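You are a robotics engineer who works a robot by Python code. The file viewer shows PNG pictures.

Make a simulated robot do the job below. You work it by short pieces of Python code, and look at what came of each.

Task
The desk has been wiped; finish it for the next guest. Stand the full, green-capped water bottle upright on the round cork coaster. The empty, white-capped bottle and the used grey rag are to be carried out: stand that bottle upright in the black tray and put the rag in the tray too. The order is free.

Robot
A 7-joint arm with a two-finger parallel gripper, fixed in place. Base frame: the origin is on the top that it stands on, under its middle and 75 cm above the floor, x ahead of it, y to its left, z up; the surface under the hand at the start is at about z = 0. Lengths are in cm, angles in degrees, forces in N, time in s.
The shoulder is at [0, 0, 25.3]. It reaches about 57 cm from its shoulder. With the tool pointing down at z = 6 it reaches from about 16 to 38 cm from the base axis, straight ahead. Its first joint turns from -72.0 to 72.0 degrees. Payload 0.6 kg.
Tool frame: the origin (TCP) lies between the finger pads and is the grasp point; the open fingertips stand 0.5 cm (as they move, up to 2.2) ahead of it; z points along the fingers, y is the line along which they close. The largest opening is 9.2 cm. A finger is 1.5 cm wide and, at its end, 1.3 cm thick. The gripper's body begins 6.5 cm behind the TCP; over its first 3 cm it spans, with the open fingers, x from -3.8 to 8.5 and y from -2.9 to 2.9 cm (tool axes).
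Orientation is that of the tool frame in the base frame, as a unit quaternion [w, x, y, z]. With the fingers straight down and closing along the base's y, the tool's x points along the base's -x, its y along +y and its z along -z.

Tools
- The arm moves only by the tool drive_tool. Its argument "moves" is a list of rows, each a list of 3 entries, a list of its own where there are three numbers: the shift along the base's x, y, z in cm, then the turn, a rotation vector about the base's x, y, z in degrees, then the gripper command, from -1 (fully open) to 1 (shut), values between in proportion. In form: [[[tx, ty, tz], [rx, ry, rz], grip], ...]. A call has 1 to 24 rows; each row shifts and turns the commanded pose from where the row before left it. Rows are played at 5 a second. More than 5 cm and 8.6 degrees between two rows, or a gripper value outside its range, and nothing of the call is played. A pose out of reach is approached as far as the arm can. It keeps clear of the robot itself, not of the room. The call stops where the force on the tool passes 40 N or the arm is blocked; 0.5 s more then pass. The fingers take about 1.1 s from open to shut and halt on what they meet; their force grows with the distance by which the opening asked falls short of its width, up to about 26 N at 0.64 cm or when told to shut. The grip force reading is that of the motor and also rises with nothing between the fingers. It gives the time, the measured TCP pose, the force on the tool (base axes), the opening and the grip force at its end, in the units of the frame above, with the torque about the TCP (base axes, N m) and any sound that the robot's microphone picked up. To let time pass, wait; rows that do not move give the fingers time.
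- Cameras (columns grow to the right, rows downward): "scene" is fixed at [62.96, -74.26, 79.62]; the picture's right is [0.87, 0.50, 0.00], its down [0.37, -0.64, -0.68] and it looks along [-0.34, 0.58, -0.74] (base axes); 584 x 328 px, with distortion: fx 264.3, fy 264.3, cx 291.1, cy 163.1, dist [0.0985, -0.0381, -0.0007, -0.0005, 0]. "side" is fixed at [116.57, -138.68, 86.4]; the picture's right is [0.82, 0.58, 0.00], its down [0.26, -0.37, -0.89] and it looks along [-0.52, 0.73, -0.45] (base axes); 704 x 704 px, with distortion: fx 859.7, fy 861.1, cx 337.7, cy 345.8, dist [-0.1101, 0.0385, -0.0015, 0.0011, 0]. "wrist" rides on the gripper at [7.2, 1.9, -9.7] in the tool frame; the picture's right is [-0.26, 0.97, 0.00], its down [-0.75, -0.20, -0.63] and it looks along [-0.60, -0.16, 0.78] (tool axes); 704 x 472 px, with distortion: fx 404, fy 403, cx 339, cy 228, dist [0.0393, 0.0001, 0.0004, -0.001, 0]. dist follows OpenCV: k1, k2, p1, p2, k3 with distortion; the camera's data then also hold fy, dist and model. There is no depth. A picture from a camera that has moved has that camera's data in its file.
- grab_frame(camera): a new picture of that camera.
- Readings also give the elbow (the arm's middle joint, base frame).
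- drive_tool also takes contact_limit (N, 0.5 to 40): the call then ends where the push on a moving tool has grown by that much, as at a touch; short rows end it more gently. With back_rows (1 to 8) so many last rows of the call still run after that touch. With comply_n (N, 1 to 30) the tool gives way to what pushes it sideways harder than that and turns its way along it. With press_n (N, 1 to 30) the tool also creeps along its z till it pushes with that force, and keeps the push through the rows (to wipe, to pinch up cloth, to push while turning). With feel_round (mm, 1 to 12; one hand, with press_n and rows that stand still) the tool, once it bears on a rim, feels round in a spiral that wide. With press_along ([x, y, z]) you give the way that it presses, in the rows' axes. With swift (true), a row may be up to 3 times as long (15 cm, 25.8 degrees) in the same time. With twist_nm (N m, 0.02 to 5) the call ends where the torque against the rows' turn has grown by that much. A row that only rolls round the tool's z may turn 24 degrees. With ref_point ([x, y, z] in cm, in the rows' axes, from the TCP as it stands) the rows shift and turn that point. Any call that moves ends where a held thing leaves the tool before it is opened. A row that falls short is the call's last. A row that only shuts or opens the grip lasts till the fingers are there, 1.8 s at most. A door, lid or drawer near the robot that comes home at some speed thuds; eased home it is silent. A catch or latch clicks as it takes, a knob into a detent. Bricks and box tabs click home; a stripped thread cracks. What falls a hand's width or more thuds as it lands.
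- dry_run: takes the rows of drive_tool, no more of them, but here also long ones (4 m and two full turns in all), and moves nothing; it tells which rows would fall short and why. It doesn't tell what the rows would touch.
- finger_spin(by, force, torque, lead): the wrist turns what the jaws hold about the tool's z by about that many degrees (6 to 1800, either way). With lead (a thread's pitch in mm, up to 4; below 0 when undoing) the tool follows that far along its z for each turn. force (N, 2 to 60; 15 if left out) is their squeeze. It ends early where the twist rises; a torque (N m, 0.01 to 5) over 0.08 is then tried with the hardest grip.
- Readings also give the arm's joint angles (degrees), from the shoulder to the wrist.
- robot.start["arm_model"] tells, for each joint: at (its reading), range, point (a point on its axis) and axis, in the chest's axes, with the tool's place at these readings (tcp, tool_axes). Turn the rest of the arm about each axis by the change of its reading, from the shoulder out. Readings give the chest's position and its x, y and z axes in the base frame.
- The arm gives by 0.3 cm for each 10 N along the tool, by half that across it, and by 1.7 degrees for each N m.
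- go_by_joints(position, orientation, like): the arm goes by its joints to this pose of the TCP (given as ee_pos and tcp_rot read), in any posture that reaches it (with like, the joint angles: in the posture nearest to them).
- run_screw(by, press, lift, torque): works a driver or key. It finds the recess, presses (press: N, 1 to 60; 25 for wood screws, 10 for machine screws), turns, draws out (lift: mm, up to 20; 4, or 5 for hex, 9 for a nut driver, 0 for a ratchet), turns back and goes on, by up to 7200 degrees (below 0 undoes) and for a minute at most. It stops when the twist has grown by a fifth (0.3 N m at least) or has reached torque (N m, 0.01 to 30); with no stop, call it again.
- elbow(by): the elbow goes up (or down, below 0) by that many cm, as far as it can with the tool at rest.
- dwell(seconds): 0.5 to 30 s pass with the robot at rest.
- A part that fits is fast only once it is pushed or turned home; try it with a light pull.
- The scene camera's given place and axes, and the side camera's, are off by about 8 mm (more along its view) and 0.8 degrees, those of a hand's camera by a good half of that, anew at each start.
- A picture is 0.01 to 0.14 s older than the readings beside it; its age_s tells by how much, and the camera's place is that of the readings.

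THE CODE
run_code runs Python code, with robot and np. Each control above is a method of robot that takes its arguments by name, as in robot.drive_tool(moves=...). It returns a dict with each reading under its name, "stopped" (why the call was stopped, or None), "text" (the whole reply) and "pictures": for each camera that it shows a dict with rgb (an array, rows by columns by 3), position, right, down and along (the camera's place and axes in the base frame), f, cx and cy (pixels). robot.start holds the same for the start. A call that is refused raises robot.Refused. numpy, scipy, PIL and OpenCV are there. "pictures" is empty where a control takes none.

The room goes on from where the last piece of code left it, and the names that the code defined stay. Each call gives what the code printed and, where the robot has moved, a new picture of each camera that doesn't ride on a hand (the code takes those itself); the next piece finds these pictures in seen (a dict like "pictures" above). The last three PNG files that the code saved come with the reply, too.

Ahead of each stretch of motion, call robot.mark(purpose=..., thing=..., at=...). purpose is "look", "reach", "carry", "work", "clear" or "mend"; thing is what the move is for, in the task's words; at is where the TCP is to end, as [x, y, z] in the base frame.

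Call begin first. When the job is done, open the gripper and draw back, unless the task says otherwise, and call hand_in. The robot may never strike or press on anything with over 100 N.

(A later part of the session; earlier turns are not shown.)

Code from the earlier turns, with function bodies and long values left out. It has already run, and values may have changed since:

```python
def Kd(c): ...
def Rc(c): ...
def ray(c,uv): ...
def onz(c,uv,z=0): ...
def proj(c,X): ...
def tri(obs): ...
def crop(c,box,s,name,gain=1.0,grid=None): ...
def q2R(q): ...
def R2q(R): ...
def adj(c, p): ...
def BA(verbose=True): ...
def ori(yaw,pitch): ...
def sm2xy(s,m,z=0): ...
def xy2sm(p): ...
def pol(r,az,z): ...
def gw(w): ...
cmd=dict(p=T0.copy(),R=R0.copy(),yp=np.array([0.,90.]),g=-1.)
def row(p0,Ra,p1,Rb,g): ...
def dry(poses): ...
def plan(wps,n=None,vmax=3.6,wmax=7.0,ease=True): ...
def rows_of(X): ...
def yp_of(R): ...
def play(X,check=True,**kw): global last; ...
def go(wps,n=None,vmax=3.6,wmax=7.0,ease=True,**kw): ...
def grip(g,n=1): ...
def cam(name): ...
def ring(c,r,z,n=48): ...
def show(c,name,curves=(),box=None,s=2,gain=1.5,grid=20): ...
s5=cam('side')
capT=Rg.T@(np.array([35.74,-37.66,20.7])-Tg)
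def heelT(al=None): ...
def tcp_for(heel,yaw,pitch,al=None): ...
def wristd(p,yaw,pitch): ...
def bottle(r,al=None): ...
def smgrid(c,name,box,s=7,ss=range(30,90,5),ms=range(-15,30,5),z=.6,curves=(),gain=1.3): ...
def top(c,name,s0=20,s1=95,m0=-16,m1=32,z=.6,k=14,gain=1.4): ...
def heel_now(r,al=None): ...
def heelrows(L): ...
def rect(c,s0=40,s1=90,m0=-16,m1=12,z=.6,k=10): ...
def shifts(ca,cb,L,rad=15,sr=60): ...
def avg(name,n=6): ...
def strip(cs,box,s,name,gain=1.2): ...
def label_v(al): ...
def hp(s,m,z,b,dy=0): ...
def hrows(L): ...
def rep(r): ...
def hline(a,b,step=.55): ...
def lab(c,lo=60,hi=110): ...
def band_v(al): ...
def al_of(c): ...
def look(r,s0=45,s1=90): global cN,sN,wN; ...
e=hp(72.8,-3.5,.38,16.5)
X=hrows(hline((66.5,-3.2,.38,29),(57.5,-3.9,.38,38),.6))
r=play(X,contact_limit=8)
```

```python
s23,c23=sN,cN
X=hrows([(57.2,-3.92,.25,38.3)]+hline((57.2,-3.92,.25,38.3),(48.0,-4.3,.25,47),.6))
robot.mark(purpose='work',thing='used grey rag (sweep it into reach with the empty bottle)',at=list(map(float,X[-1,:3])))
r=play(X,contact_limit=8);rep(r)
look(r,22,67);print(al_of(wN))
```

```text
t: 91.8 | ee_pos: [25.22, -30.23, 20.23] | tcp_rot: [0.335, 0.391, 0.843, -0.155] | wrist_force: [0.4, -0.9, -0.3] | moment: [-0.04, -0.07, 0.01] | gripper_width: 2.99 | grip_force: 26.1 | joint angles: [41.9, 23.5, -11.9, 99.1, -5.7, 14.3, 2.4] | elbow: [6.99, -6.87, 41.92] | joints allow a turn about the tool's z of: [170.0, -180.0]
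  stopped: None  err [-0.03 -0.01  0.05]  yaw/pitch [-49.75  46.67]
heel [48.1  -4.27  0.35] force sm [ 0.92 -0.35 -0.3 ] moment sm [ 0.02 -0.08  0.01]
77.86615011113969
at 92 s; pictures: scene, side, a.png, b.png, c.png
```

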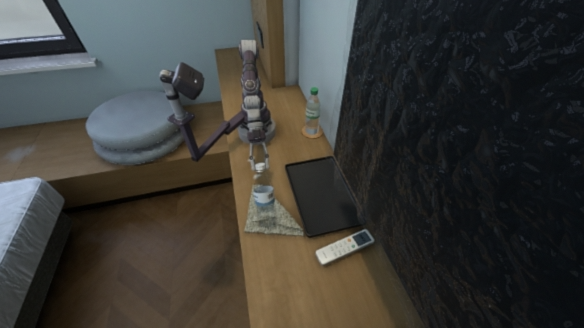

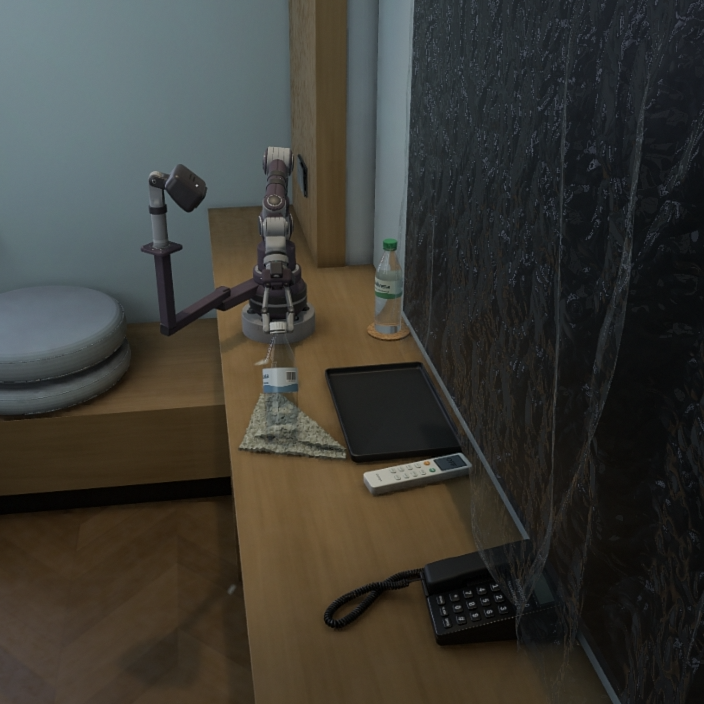

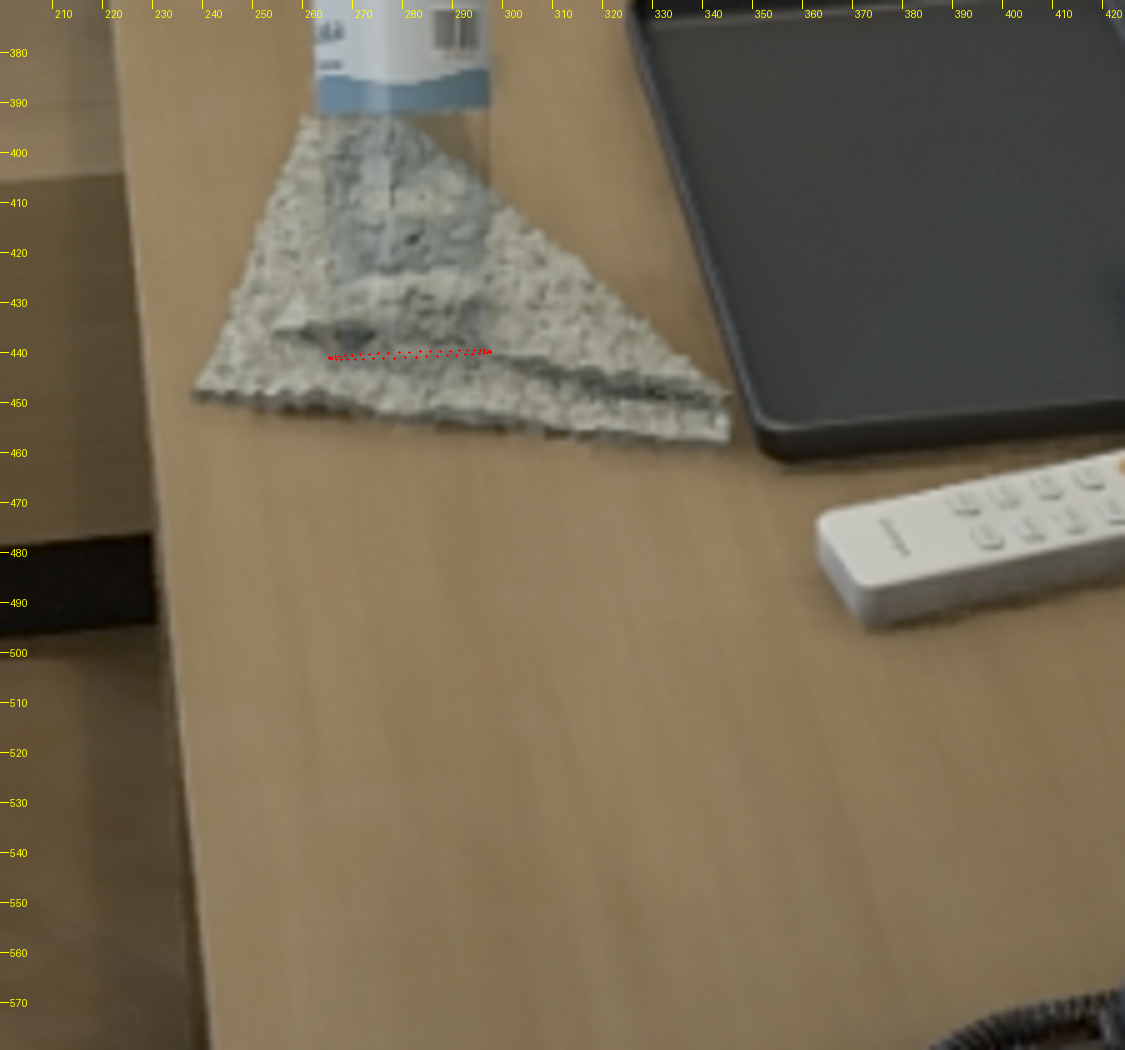

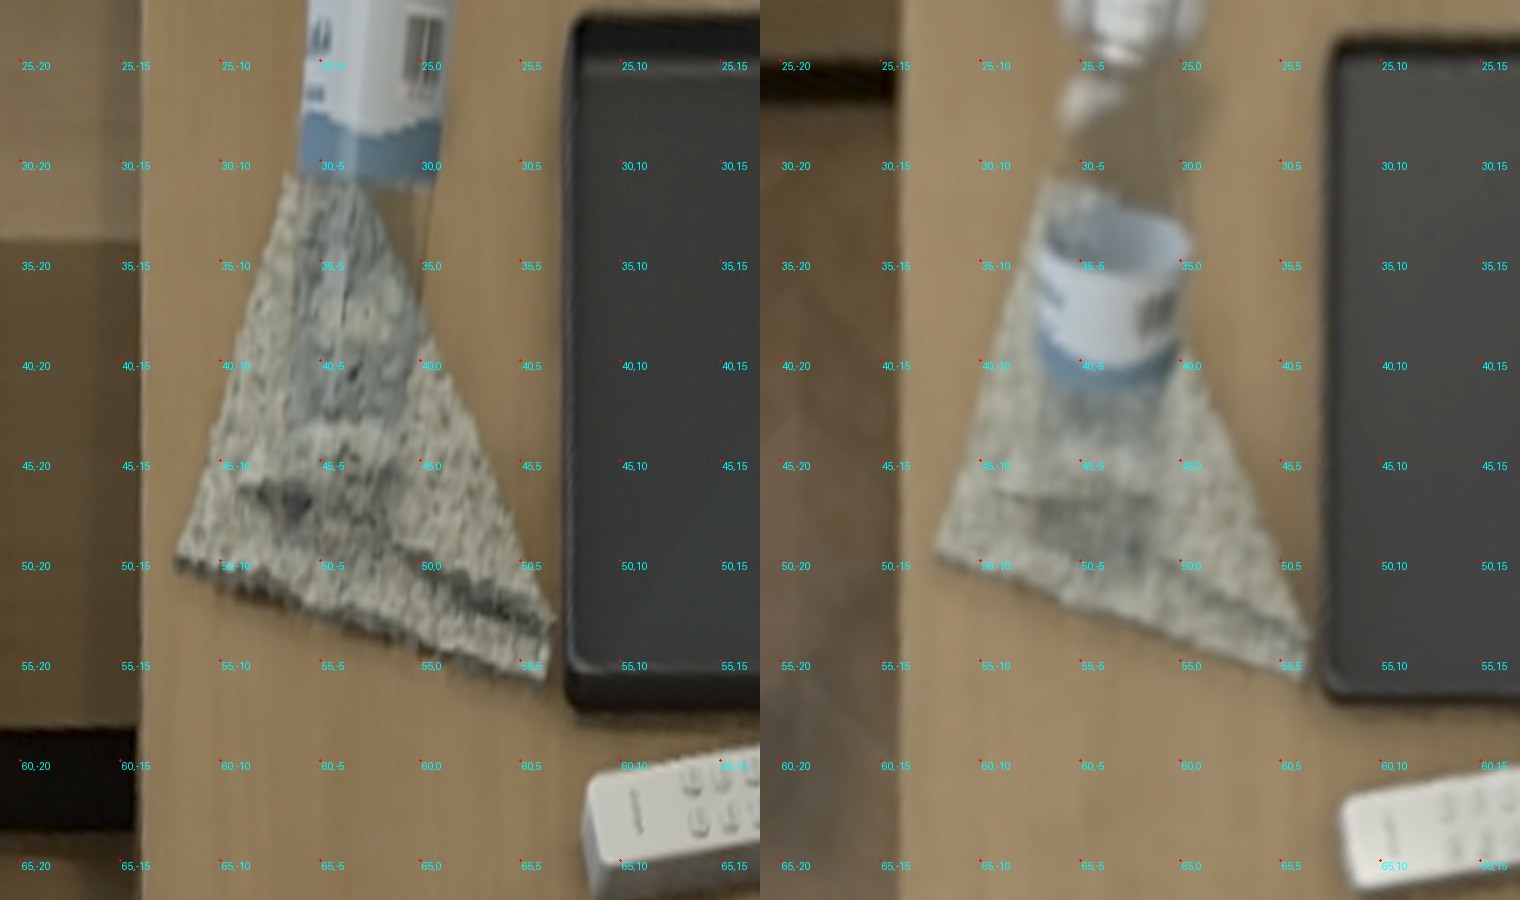

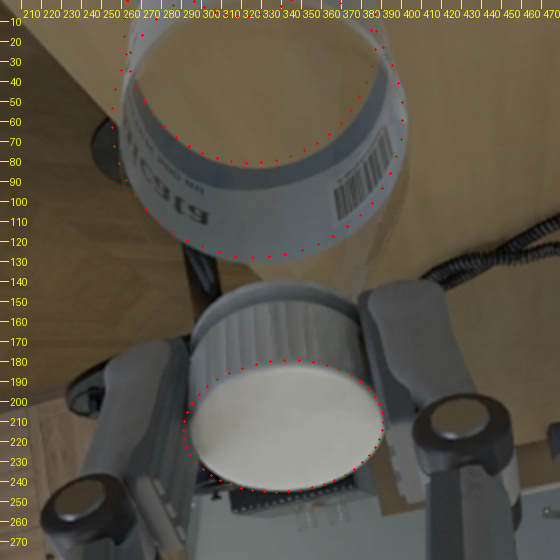

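```python
s24,c24=sN,cN
alpha=77.8
def bp(s,m,z,b=None):
    b=alpha if b is None else b
    y=-45+np.degrees(np.arctan2(m,s));a=np.radians(alpha)
    return (sm2xy(s,m,z)-ori(y,b)@(capT+20.7*np.array([np.cos(a),0,np.sin(a)])),y,b,1)
BT=(30.2,21.6)
robot.mark(purpose='carry',thing='empty, white-capped bottle',at=list(map(float,bp(*BT,.3)[0])))
X=plan([hp(47.8,-3.8,3.2,49),hp(39,8,4.8,65),bp(31.2,20,3.6,76.5),bp(*BT,1.8)],n=16)
print([round(wristd(x[:3],x[3],x[4]),1) for x in X]); print(np.array([xy2sm(x[:3]+ori(x[3],x[4])@heelT()) for x in X]).T)
r=play(X);rep(r)
wN=avg('wrist',3);sN=avg('side');cN=avg('scene');print(al_of(wN))
show(sN,'a.png',bottle(r)+[ring(sm2xy(*BT),3.1,.3)],box=(350,240,450,410),s=7,grid=10)
show(cN,'b.png',bottle(r)+[ring(sm2xy(*BT),3.1,.3)],box=(295,95,355,185),s=12,grid=10)
top(sN,'c.png',s0=18,s1=68,k=20)
```

```text
[np.float64(28.3), np.float64(28.9), np.float64(30.4), np.float64(32.0), np.float64(32.9), np.float64(33.6), np.float64(34.3), np.float64(34.8), np.float64(35.2), np.float64(35.4), np.float64(35.6), np.float64(35.9), np.float64(36.4), np.float64(36.7), np.float64(36.7), np.float64(36.7)]
[[47.99 47.96 47.76 46.29 44.45 42.52 40.56 38.59 36.58 34.59 32.66 30.84
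  29.22 28.28 27.95 27.84]
 [-4.28 -4.18 -3.72 -1.35  1.26  3.79  6.19  8.46 10.55 12.5  14.34 16.12
  17.87 19.13 19.72 19.91]
 [ 0.61  1.68  3.3   4.14  4.5   4.71  4.81  4.78  4.66  4.51  4.32  4.06
   3.69  2.94  2.08  1.8 ]]
t: 95.5 | ee_pos: [36.4, -6.11, 23.54] | tcp_rot: [0.105, 0.082, 0.991, -0.009] | wrist_force: [0.1, 0.4, 0.0] | moment: [-0.01, -0.01, 0.0] | gripper_width: 2.99 | grip_force: 25.3 | joint angles: [9.7, 41.1, -1.1, 45.4, -5.8, 81.3, 4.9] | elbow: [14.12, -2.12, 38.01] | joints allow a turn about the tool's z of: [220.0, -210.0]
  stopped: None  err [ 0.03 -0.07  0.11]  yaw/pitch [-9.46 77.9 ]
heel [27.89 19.85  1.92] force sm [-0.21  0.35  0.  ] moment sm [ 0.   -0.01  0.  ]
77.78228308521182
at 96 s; pictures: scene, side, a.png, b.png, c.png
```

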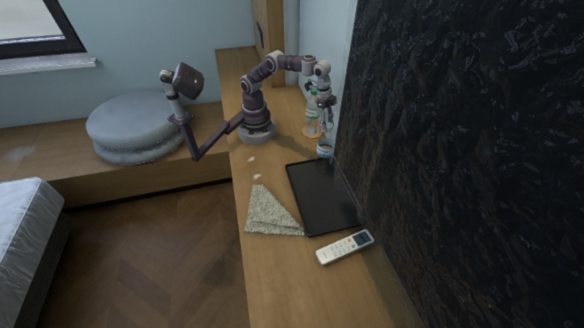

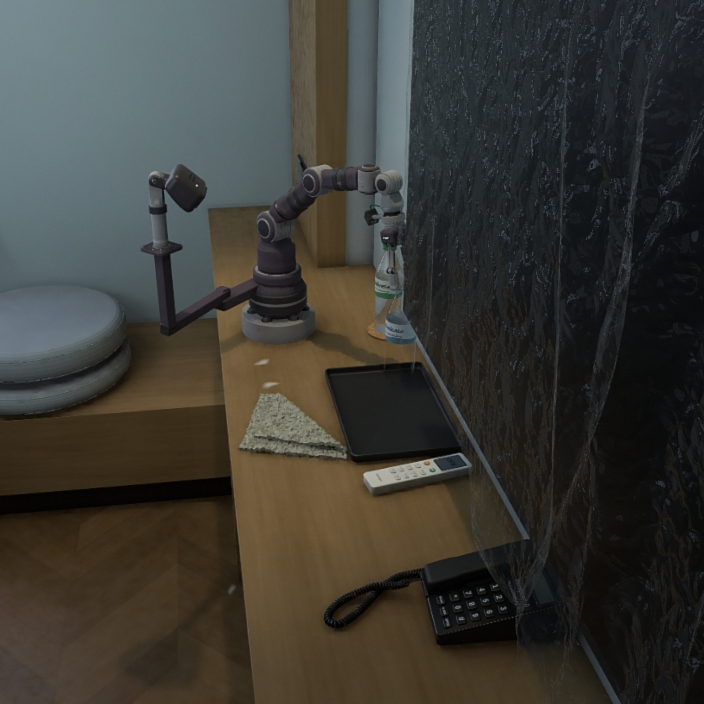

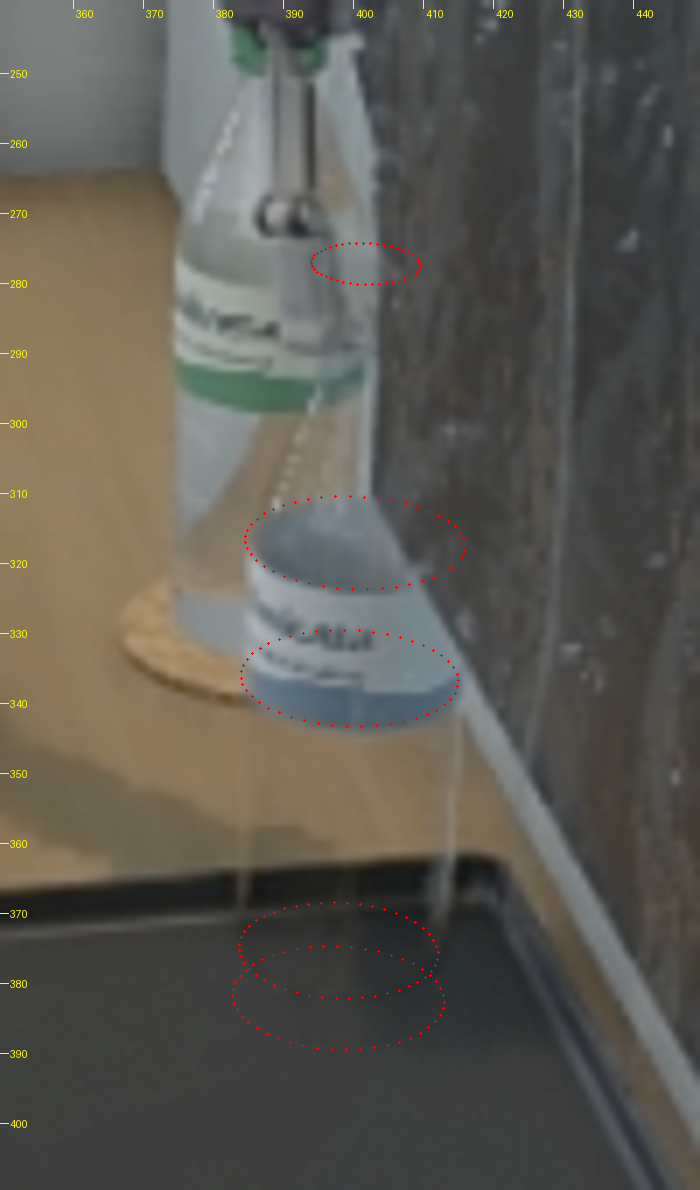

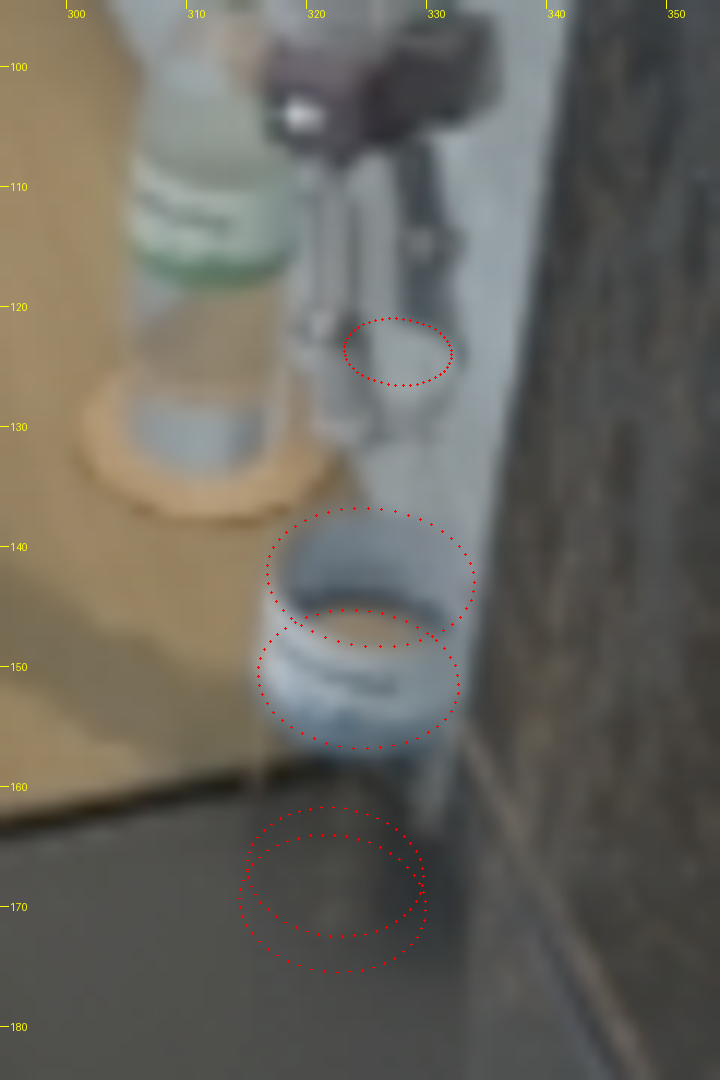

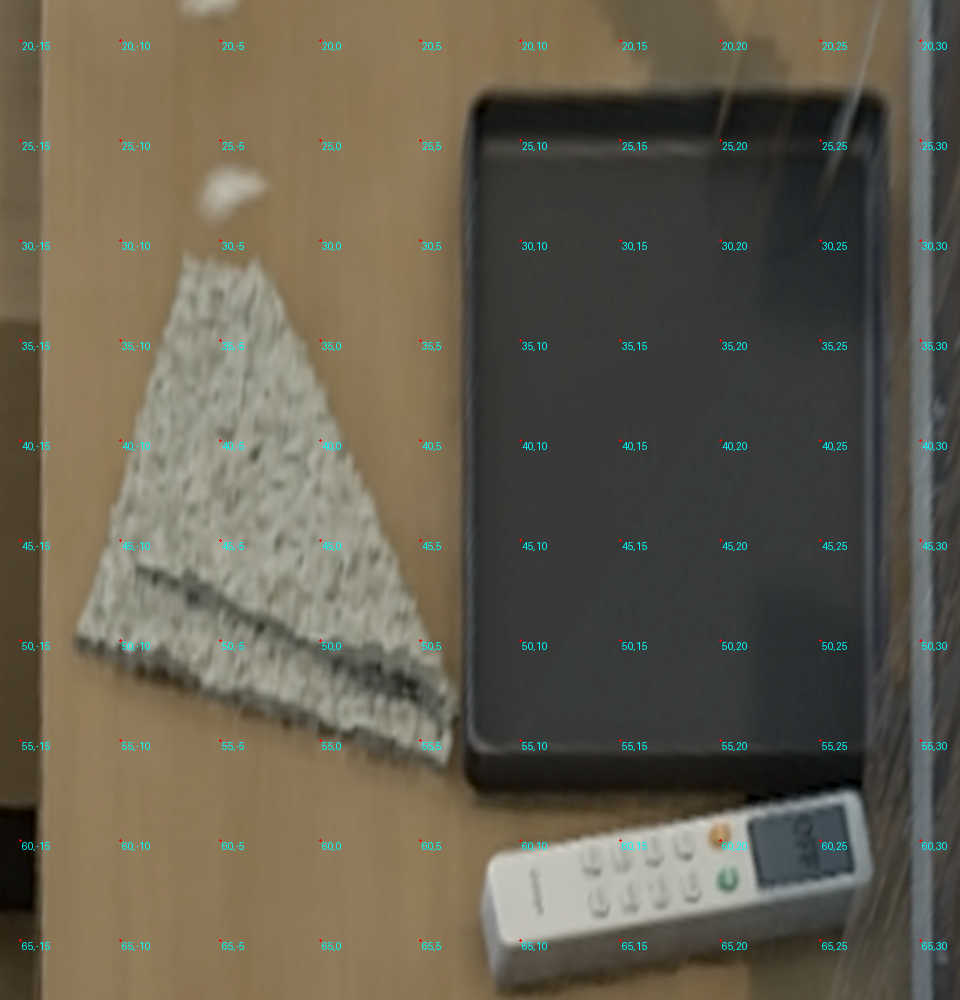

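```python
s25,c25=sN,cN
BT=(30.1,22.0)
robot.mark(purpose='carry',thing='empty, white-capped bottle',at=list(map(float,bp(*BT,.3)[0])))
X=np.array([list(w[0])+list(w[1:]) for w in [bp(30.15,21.8,1.4),bp(*BT,1.0)]+[bp(*BT,z) for z in (.72,.52,.38,.26,.14,.02,-.1)]])
r=play(X,contact_limit=2.5);rep(r)
wN=avg('wrist',3);sN=avg('side');print(al_of(wN))
show(sN,'a.png',bottle(r),box=(350,240,450,410),s=7,grid=10)
show(wN,'b.png',bottle(r))
```

```text
t: 97.1 | ee_pos: [36.67, -5.73, 22.41] | tcp_rot: [0.105, 0.075, 0.992, -0.009] | wrist_force: [1.7, 0.8, 1.2] | moment: [-0.04, 0.01, 0.0] | gripper_width: 2.99 | grip_force: 25.8 | joint angles: [9.0, 41.1, -1.6, 48.9, -6.2, 77.7, 4.7] | elbow: [14.29, -2.32, 38.0] | joints allow a turn about the tool's z of: [220.0, -220.0] | stopped in row 5: the force on the tool changed by as much as was asked; the commanded pose now lies on the row's line, as far along as the tool got
  stopped: stopped in row 5: the force on the tool changed by as much as was asked; the commanded pose now lies on the row's line, as far along as the tool got  err [ 0.09 -0.04  0.88]  yaw/pitch [-8.66 77.91]
heel [27.85 20.25  0.79] force sm [0.64 1.77 1.2 ] moment sm [-0.04 -0.02  0.  ]
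77.80069547458345
at 97 s; pictures: scene, side, a.png, b.png
```

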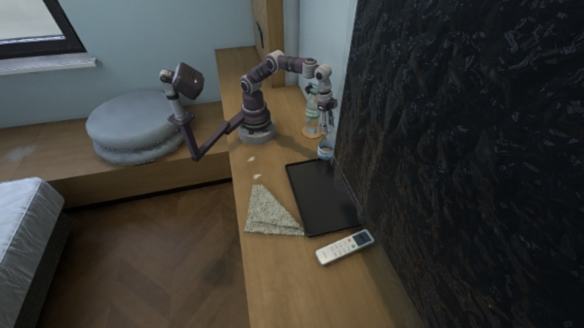

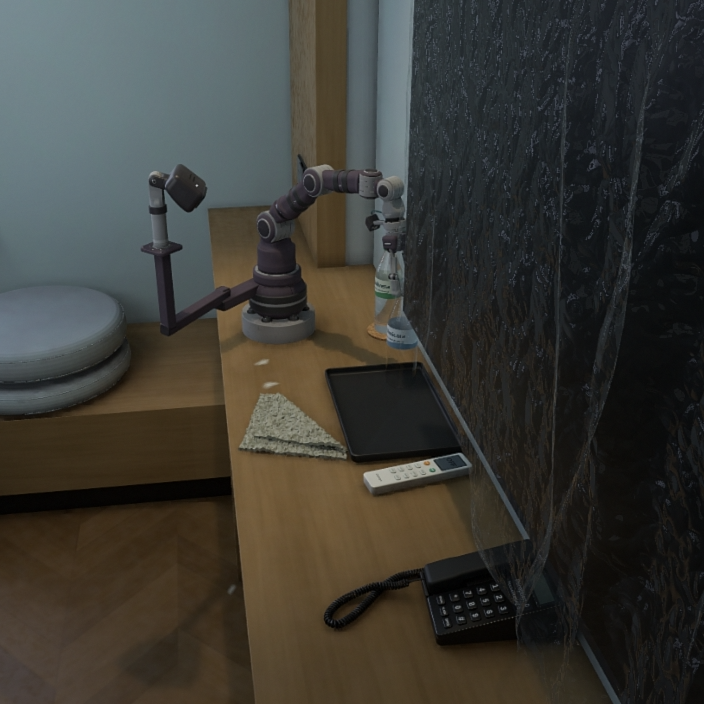

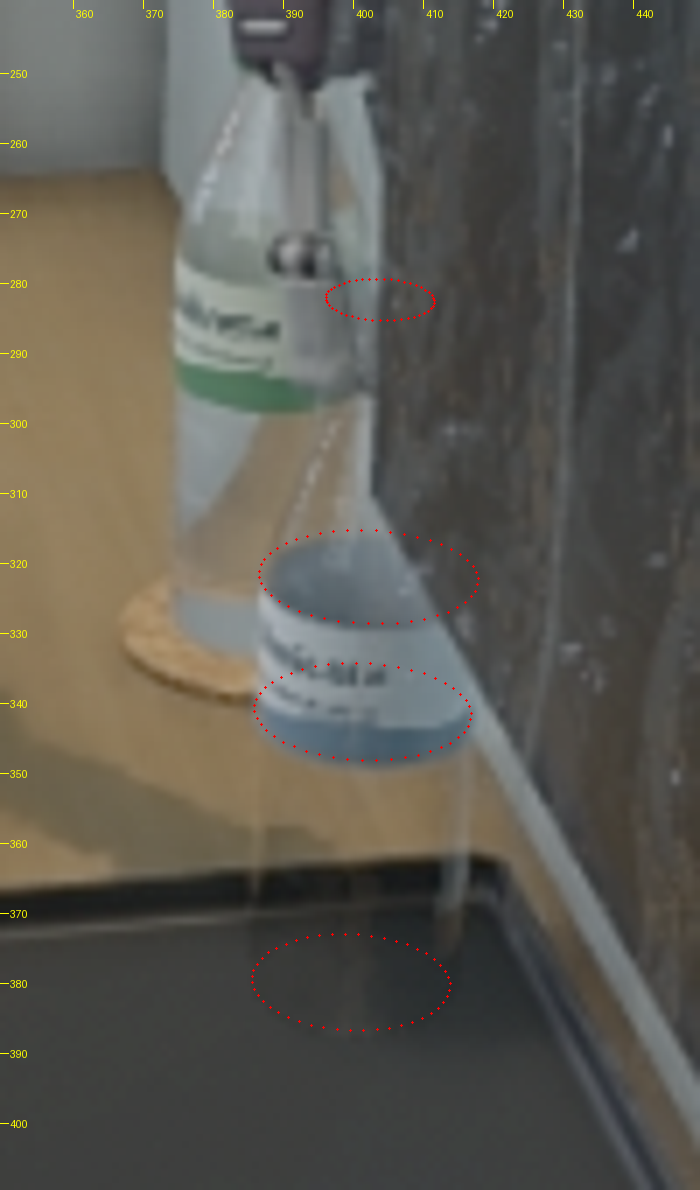

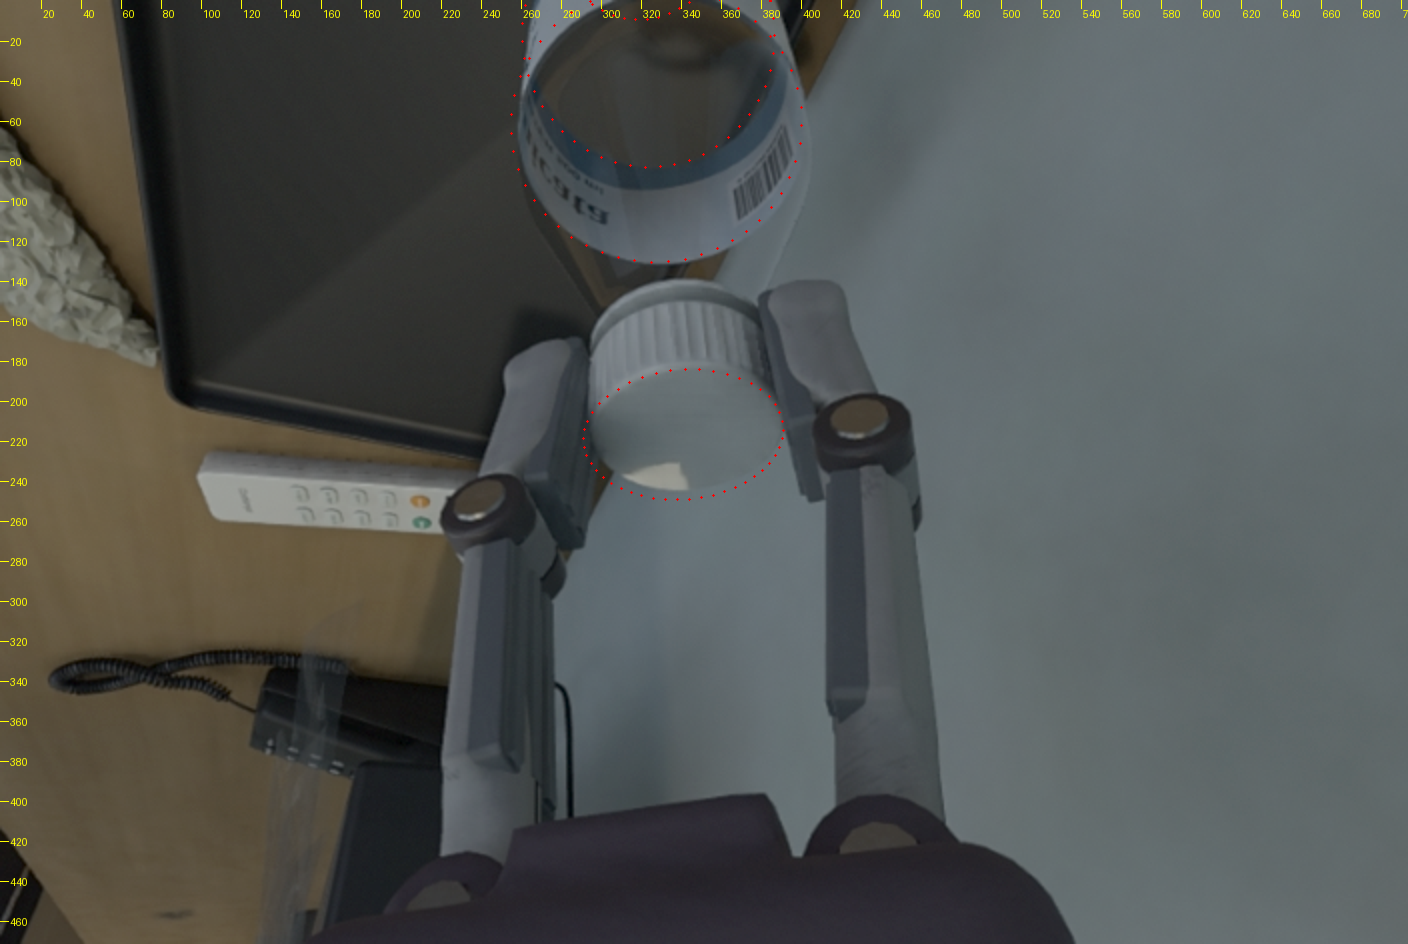

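```python
d=robot.dwell(seconds=1.0);print(d['mean force'],d['moment'],d['ee_pos'])
for z in (.2,.4,.6,.8):
    print(z,'near floor edge',xy2sm(onz(s5,(370,371.8),z)),'rim',xy2sm(onz(s5,(370,365.5),1.6)))
crop(wN,(60,150,260,240),6,'a.png',2.2)
```

```text
[-0.13, -0.28, 0.58] [-0.02, -0.02, -0.01] [36.67, -5.74, 22.41]
0.2 near floor edge [24.82 16.84  0.2 ] rim [24.64 16.85  1.6 ]
0.4 near floor edge [25.18 16.77  0.4 ] rim [24.64 16.85  1.6 ]
0.6 near floor edge [25.54 16.69  0.6 ] rim [24.64 16.85  1.6 ]
0.8 near floor edge [25.9  16.62  0.8 ] rim [24.64 16.85  1.6 ]
at 98 s; pictures: scene, side, a.png
```

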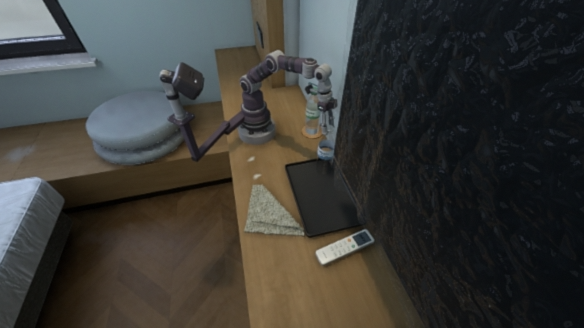

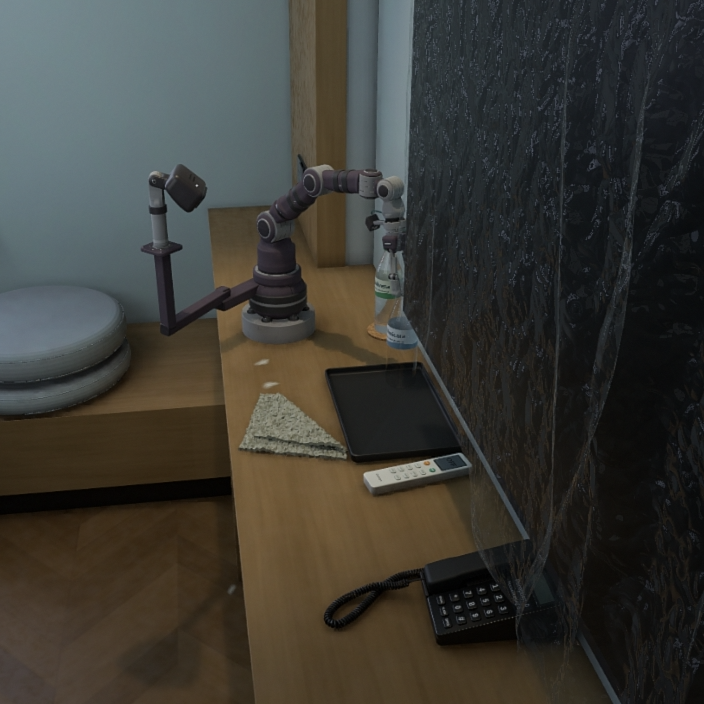

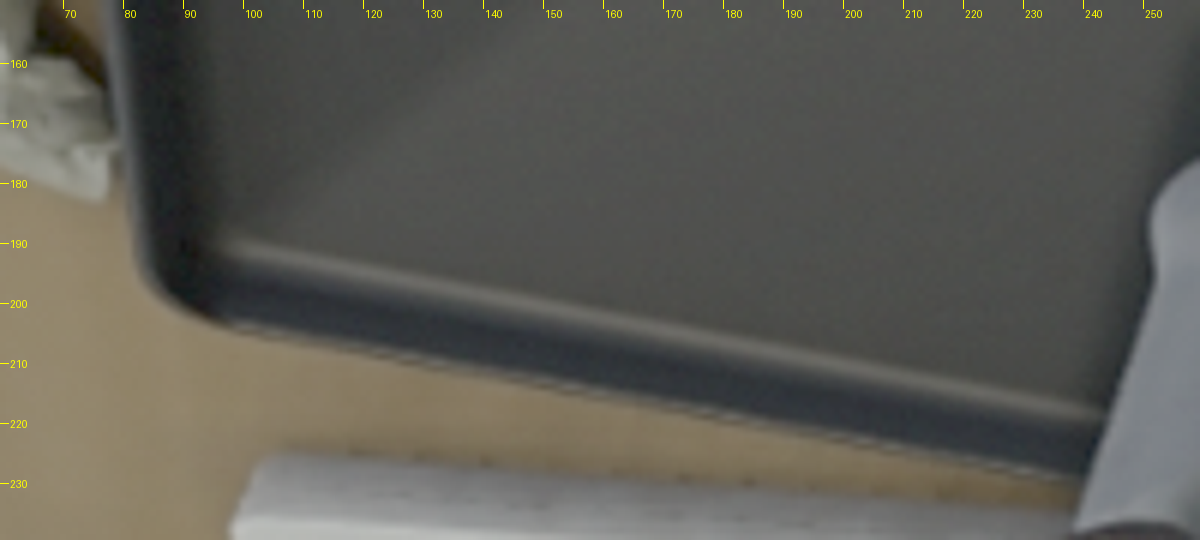

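```python
e=bp(*BT,.7);cmd.update(p=e[0],R=ori(e[1],e[2]),yp=np.array(e[1:3]),g=1.)
yB=e[1]
up=pol(34.3,yB,25.8)
robot.mark(purpose='clear',thing='empty, white-capped bottle',at=list(map(float,up)))
play(np.array([list(cmd['p'])+list(cmd['yp'])+[gw(w)] for w in (3.0,3.6,4.6,5.8,6.6)]),check=False)
assert last['gripper_width']>6
RG=sm2xy(42.5,-3.8,0);yR=-49.;pR=66.
zR=ori(yR,pR)[:,2]
def tipz(w): return 2.2-5.25+np.sqrt(5.25**2-(w/2-.75)**2)
def ragp(w,h): return RG+[0,0,h+.75*np.cos(np.radians(pR))]-zR*tipz(w)
preR=ragp(9.2,.2)-zR*5
X=plan([(up,yB,74,gw(6.6)),(pol(34.5,-27,24.5),-27,70,gw(8.5)),(pol(38,-45,14),-45,67,-1),(preR,yR,pR,-1)],n=19)
print(np.array([xy2sm(x[:3]) for x in X]).T)
robot.mark(purpose='reach',thing='used grey rag',at=list(map(float,ragp(9.2,.2))))
r=play(X)
wN=avg('wrist',3);sN=avg('side');cN=avg('scene')
fp=[RG+[0,0,.5]+np.array([[x*np.cos(np.radians(yR))-y*np.sin(np.radians(yR)),x*np.sin(np.radians(yR))+y*np.cos(np.radians(yR)),0] for x in np.linspace(-.75,.75,4) for y in sg*np.linspace(4.6,5.9,4)]) for sg in(-1,1)]
show(wN,'a.png',fp)
show(sN,'b.png',fp+[ring(sm2xy(*BT),3.1,13.6),ring(sm2xy(*BT),1.5,22.05)],box=(220,250,470,480),s=5,grid=10)
show(cN,'c.png',fp+[ring(sm2xy(*BT),3.1,13.6),ring(sm2xy(*BT),1.5,22.05)],box=(230,105,370,250),s=8,grid=10)
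```

```text
t: 100.1 | ee_pos: [36.67, -5.74, 22.4] | tcp_rot: [0.105, 0.075, 0.992, -0.009] | wrist_force: [-0.3, 0.4, -0.5] | mean force: [-0.08, 0.07, -0.06] | moment: [0.02, 0.01, -0.03] | gripper_width: 6.58 | grip_force: 0.0 | joint angles: [9.0, 41.2, -1.6, 48.9, -6.2, 77.7, 4.7] | elbow: [14.29, -2.32, 38.0] | joints allow a turn about the tool's z of: [220.0, -220.0]
  stopped: None  err [ 0.09 -0.05  0.07]  yaw/pitch [-8.66 77.91]
[[29.7  29.18 28.37 27.69 28.95 30.43 31.92 33.21 34.27 35.18 36.   36.77
  37.53 38.31 39.01 39.59 39.97 40.19 40.26]
 [21.76 21.48 20.88 19.07 16.68 14.42 12.18  9.87  7.69  5.73  3.96  2.34
   0.85 -0.53 -1.72 -2.66 -3.24 -3.55 -3.64]
 [22.62 23.51 24.99 25.73 25.48 25.19 24.82 24.25 23.03 21.39 19.5  17.46
  15.32 13.11 10.78  8.53  6.89  5.88  5.55]]
t: 104.4 | ee_pos: [25.83, -31.22, 5.6] | tcp_rot: [0.19, 0.404, 0.891, -0.086] | wrist_force: [-0.2, -0.2, 0.4] | moment: [0.0, 0.02, 0.0] | gripper_width: 8.95 | grip_force: 0.1 | joint angles: [45.1, 58.8, -12.0, 73.4, -11.4, 23.6, 6.3] | elbow: [11.98, -12.58, 33.47] | joints allow a turn about the tool's z of: [200.0, -250.0]
  stopped: None  err [-0.06 -0.18  0.05]  yaw/pitch [-48.78  65.93]
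at 104 s; pictures: scene, side, a.png, b.png, c.png
```

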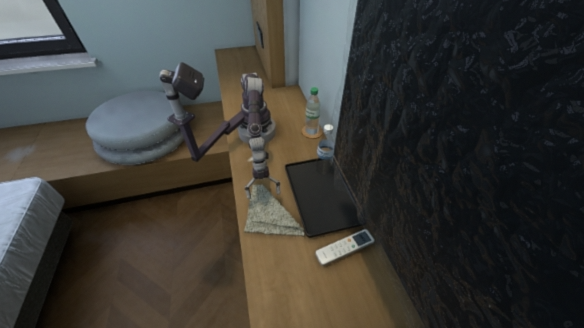

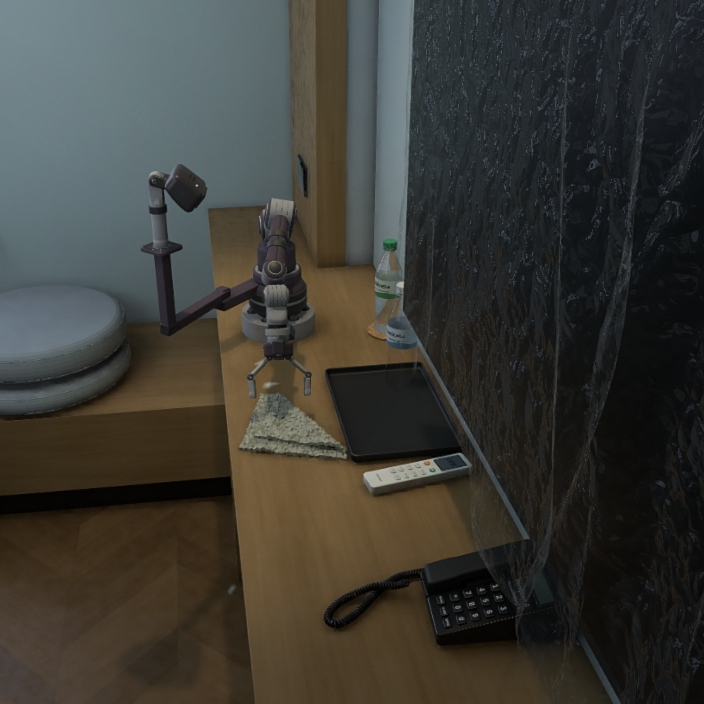

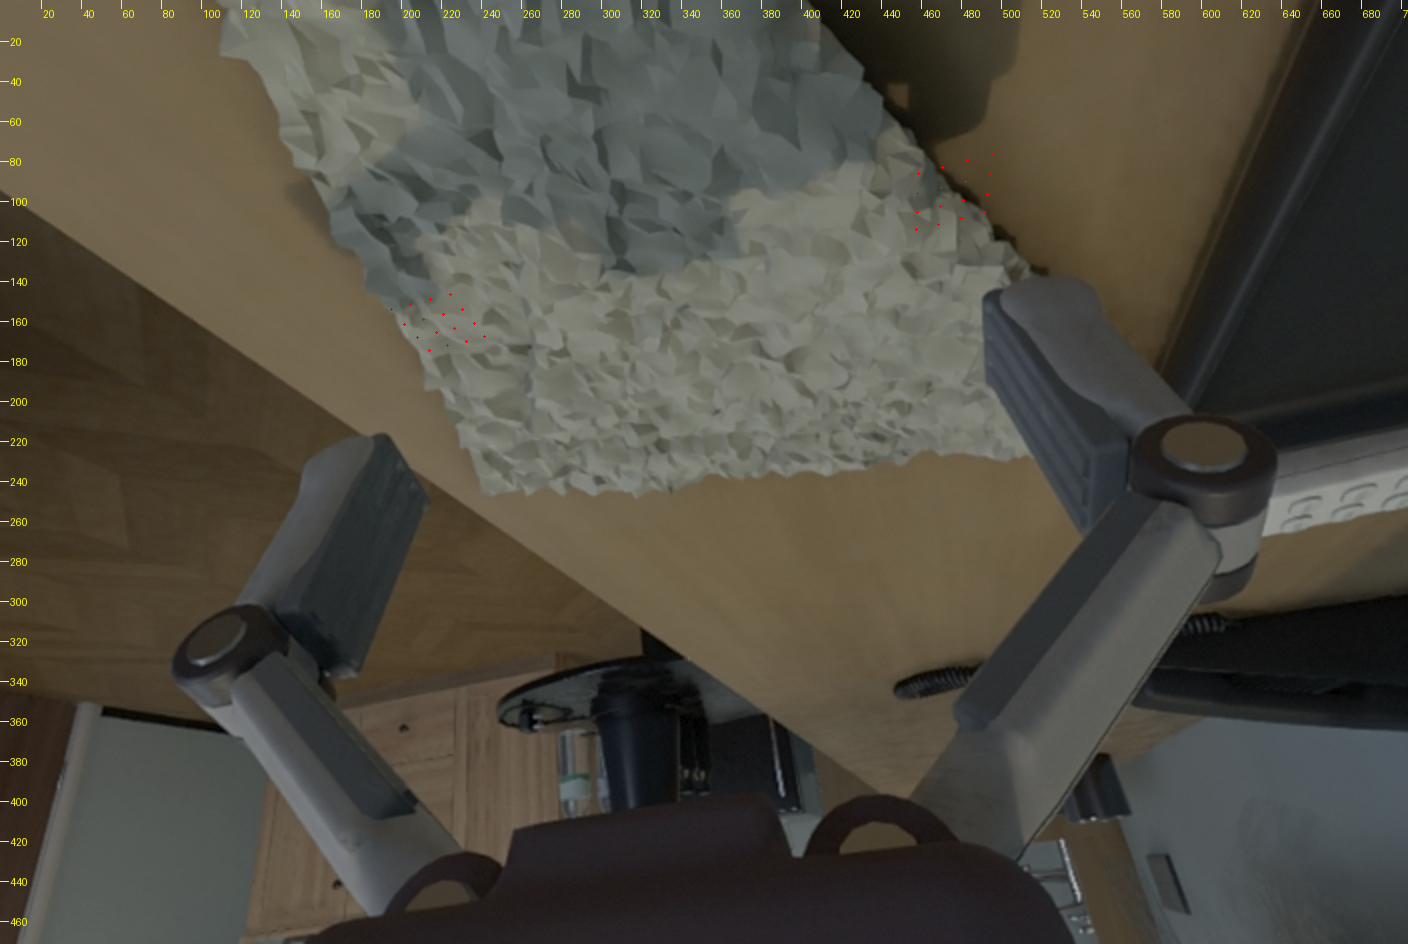

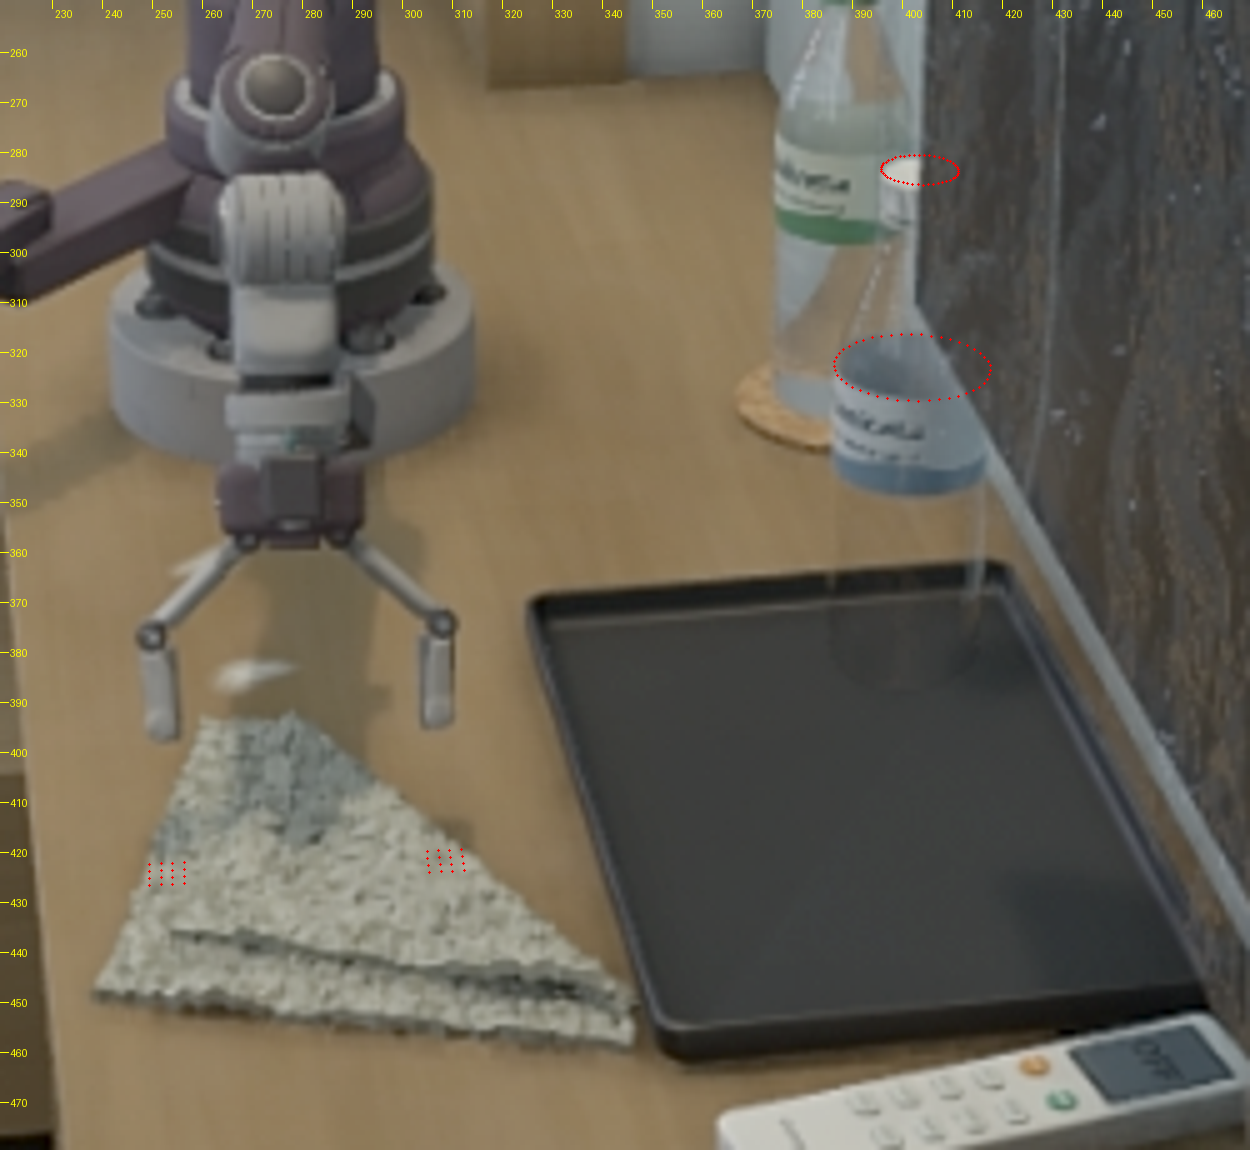

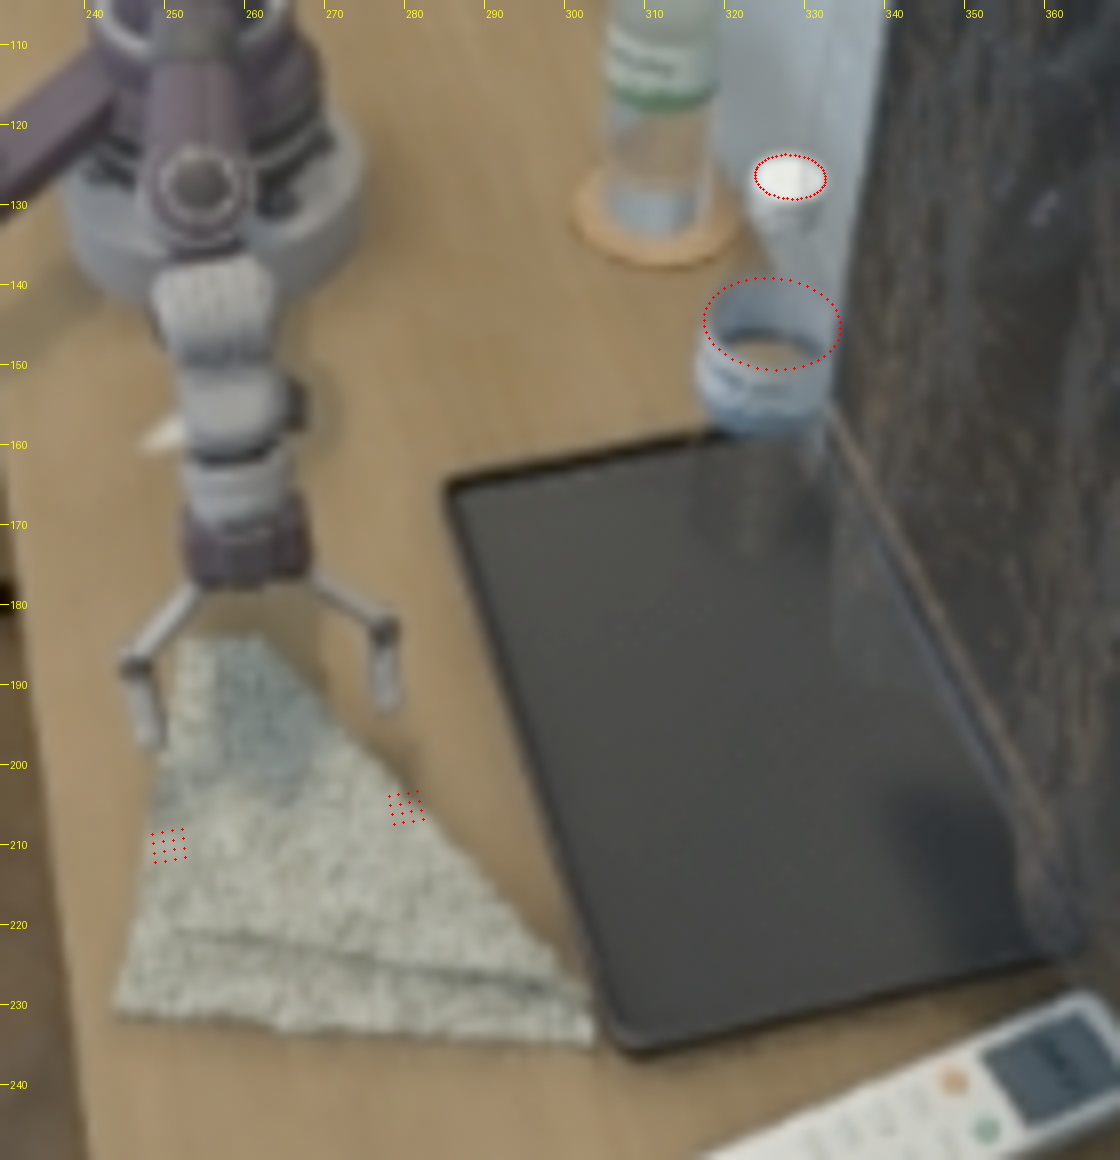

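```python
s26,c26=sN,cN
RG=sm2xy(42.2,-3.75,0)
robot.mark(purpose='reach',thing='used grey rag',at=list(map(float,ragp(9.,.2))))
p0=ragp(9.,0)
X=np.array([list(p0-zR*d)+[yR,pR,-1] for d in (4.5,3.4,2.4,1.6,1.1,.8,.55,.35,.18,0,-.15)])
r=play(X,contact_limit=4)
print('tip corner height',r['ee_pos'][2]-p0[2])
wN=avg('wrist',3);sN=avg('side')
show(wN,'a.png');show(sN,'b.png',box=(220,340,370,480),s=7,grid=10)
```

```text
t: 108.0 | ee_pos: [26.98, -32.38, 1.09] | tcp_rot: [0.19, 0.404, 0.891, -0.086] | wrist_force: [-0.1, 0.8, 3.1] | moment: [-0.02, 0.04, 0.0] | gripper_width: 9.01 | grip_force: 2.0 | joint angles: [46.8, 73.6, -10.2, 57.3, -10.3, 24.6, 7.4] | elbow: [12.23, -13.8, 28.31] | joints allow a turn about the tool's z of: [280.0, -280.0] | stopped in row 11: the force on the tool changed by as much as was asked; the commanded pose now lies on the row's line, as far along as the tool got
  stopped: stopped in row 11: the force on the tool changed by as much as was asked; the commanded pose now lies on the row's line, as far along as the tool got  err [-0.08 -0.03  0.35]  yaw/pitch [-48.78  65.93]
tip corner height 0.2146808214105096
at 108 s; pictures: scene, side, a.png, b.png
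```

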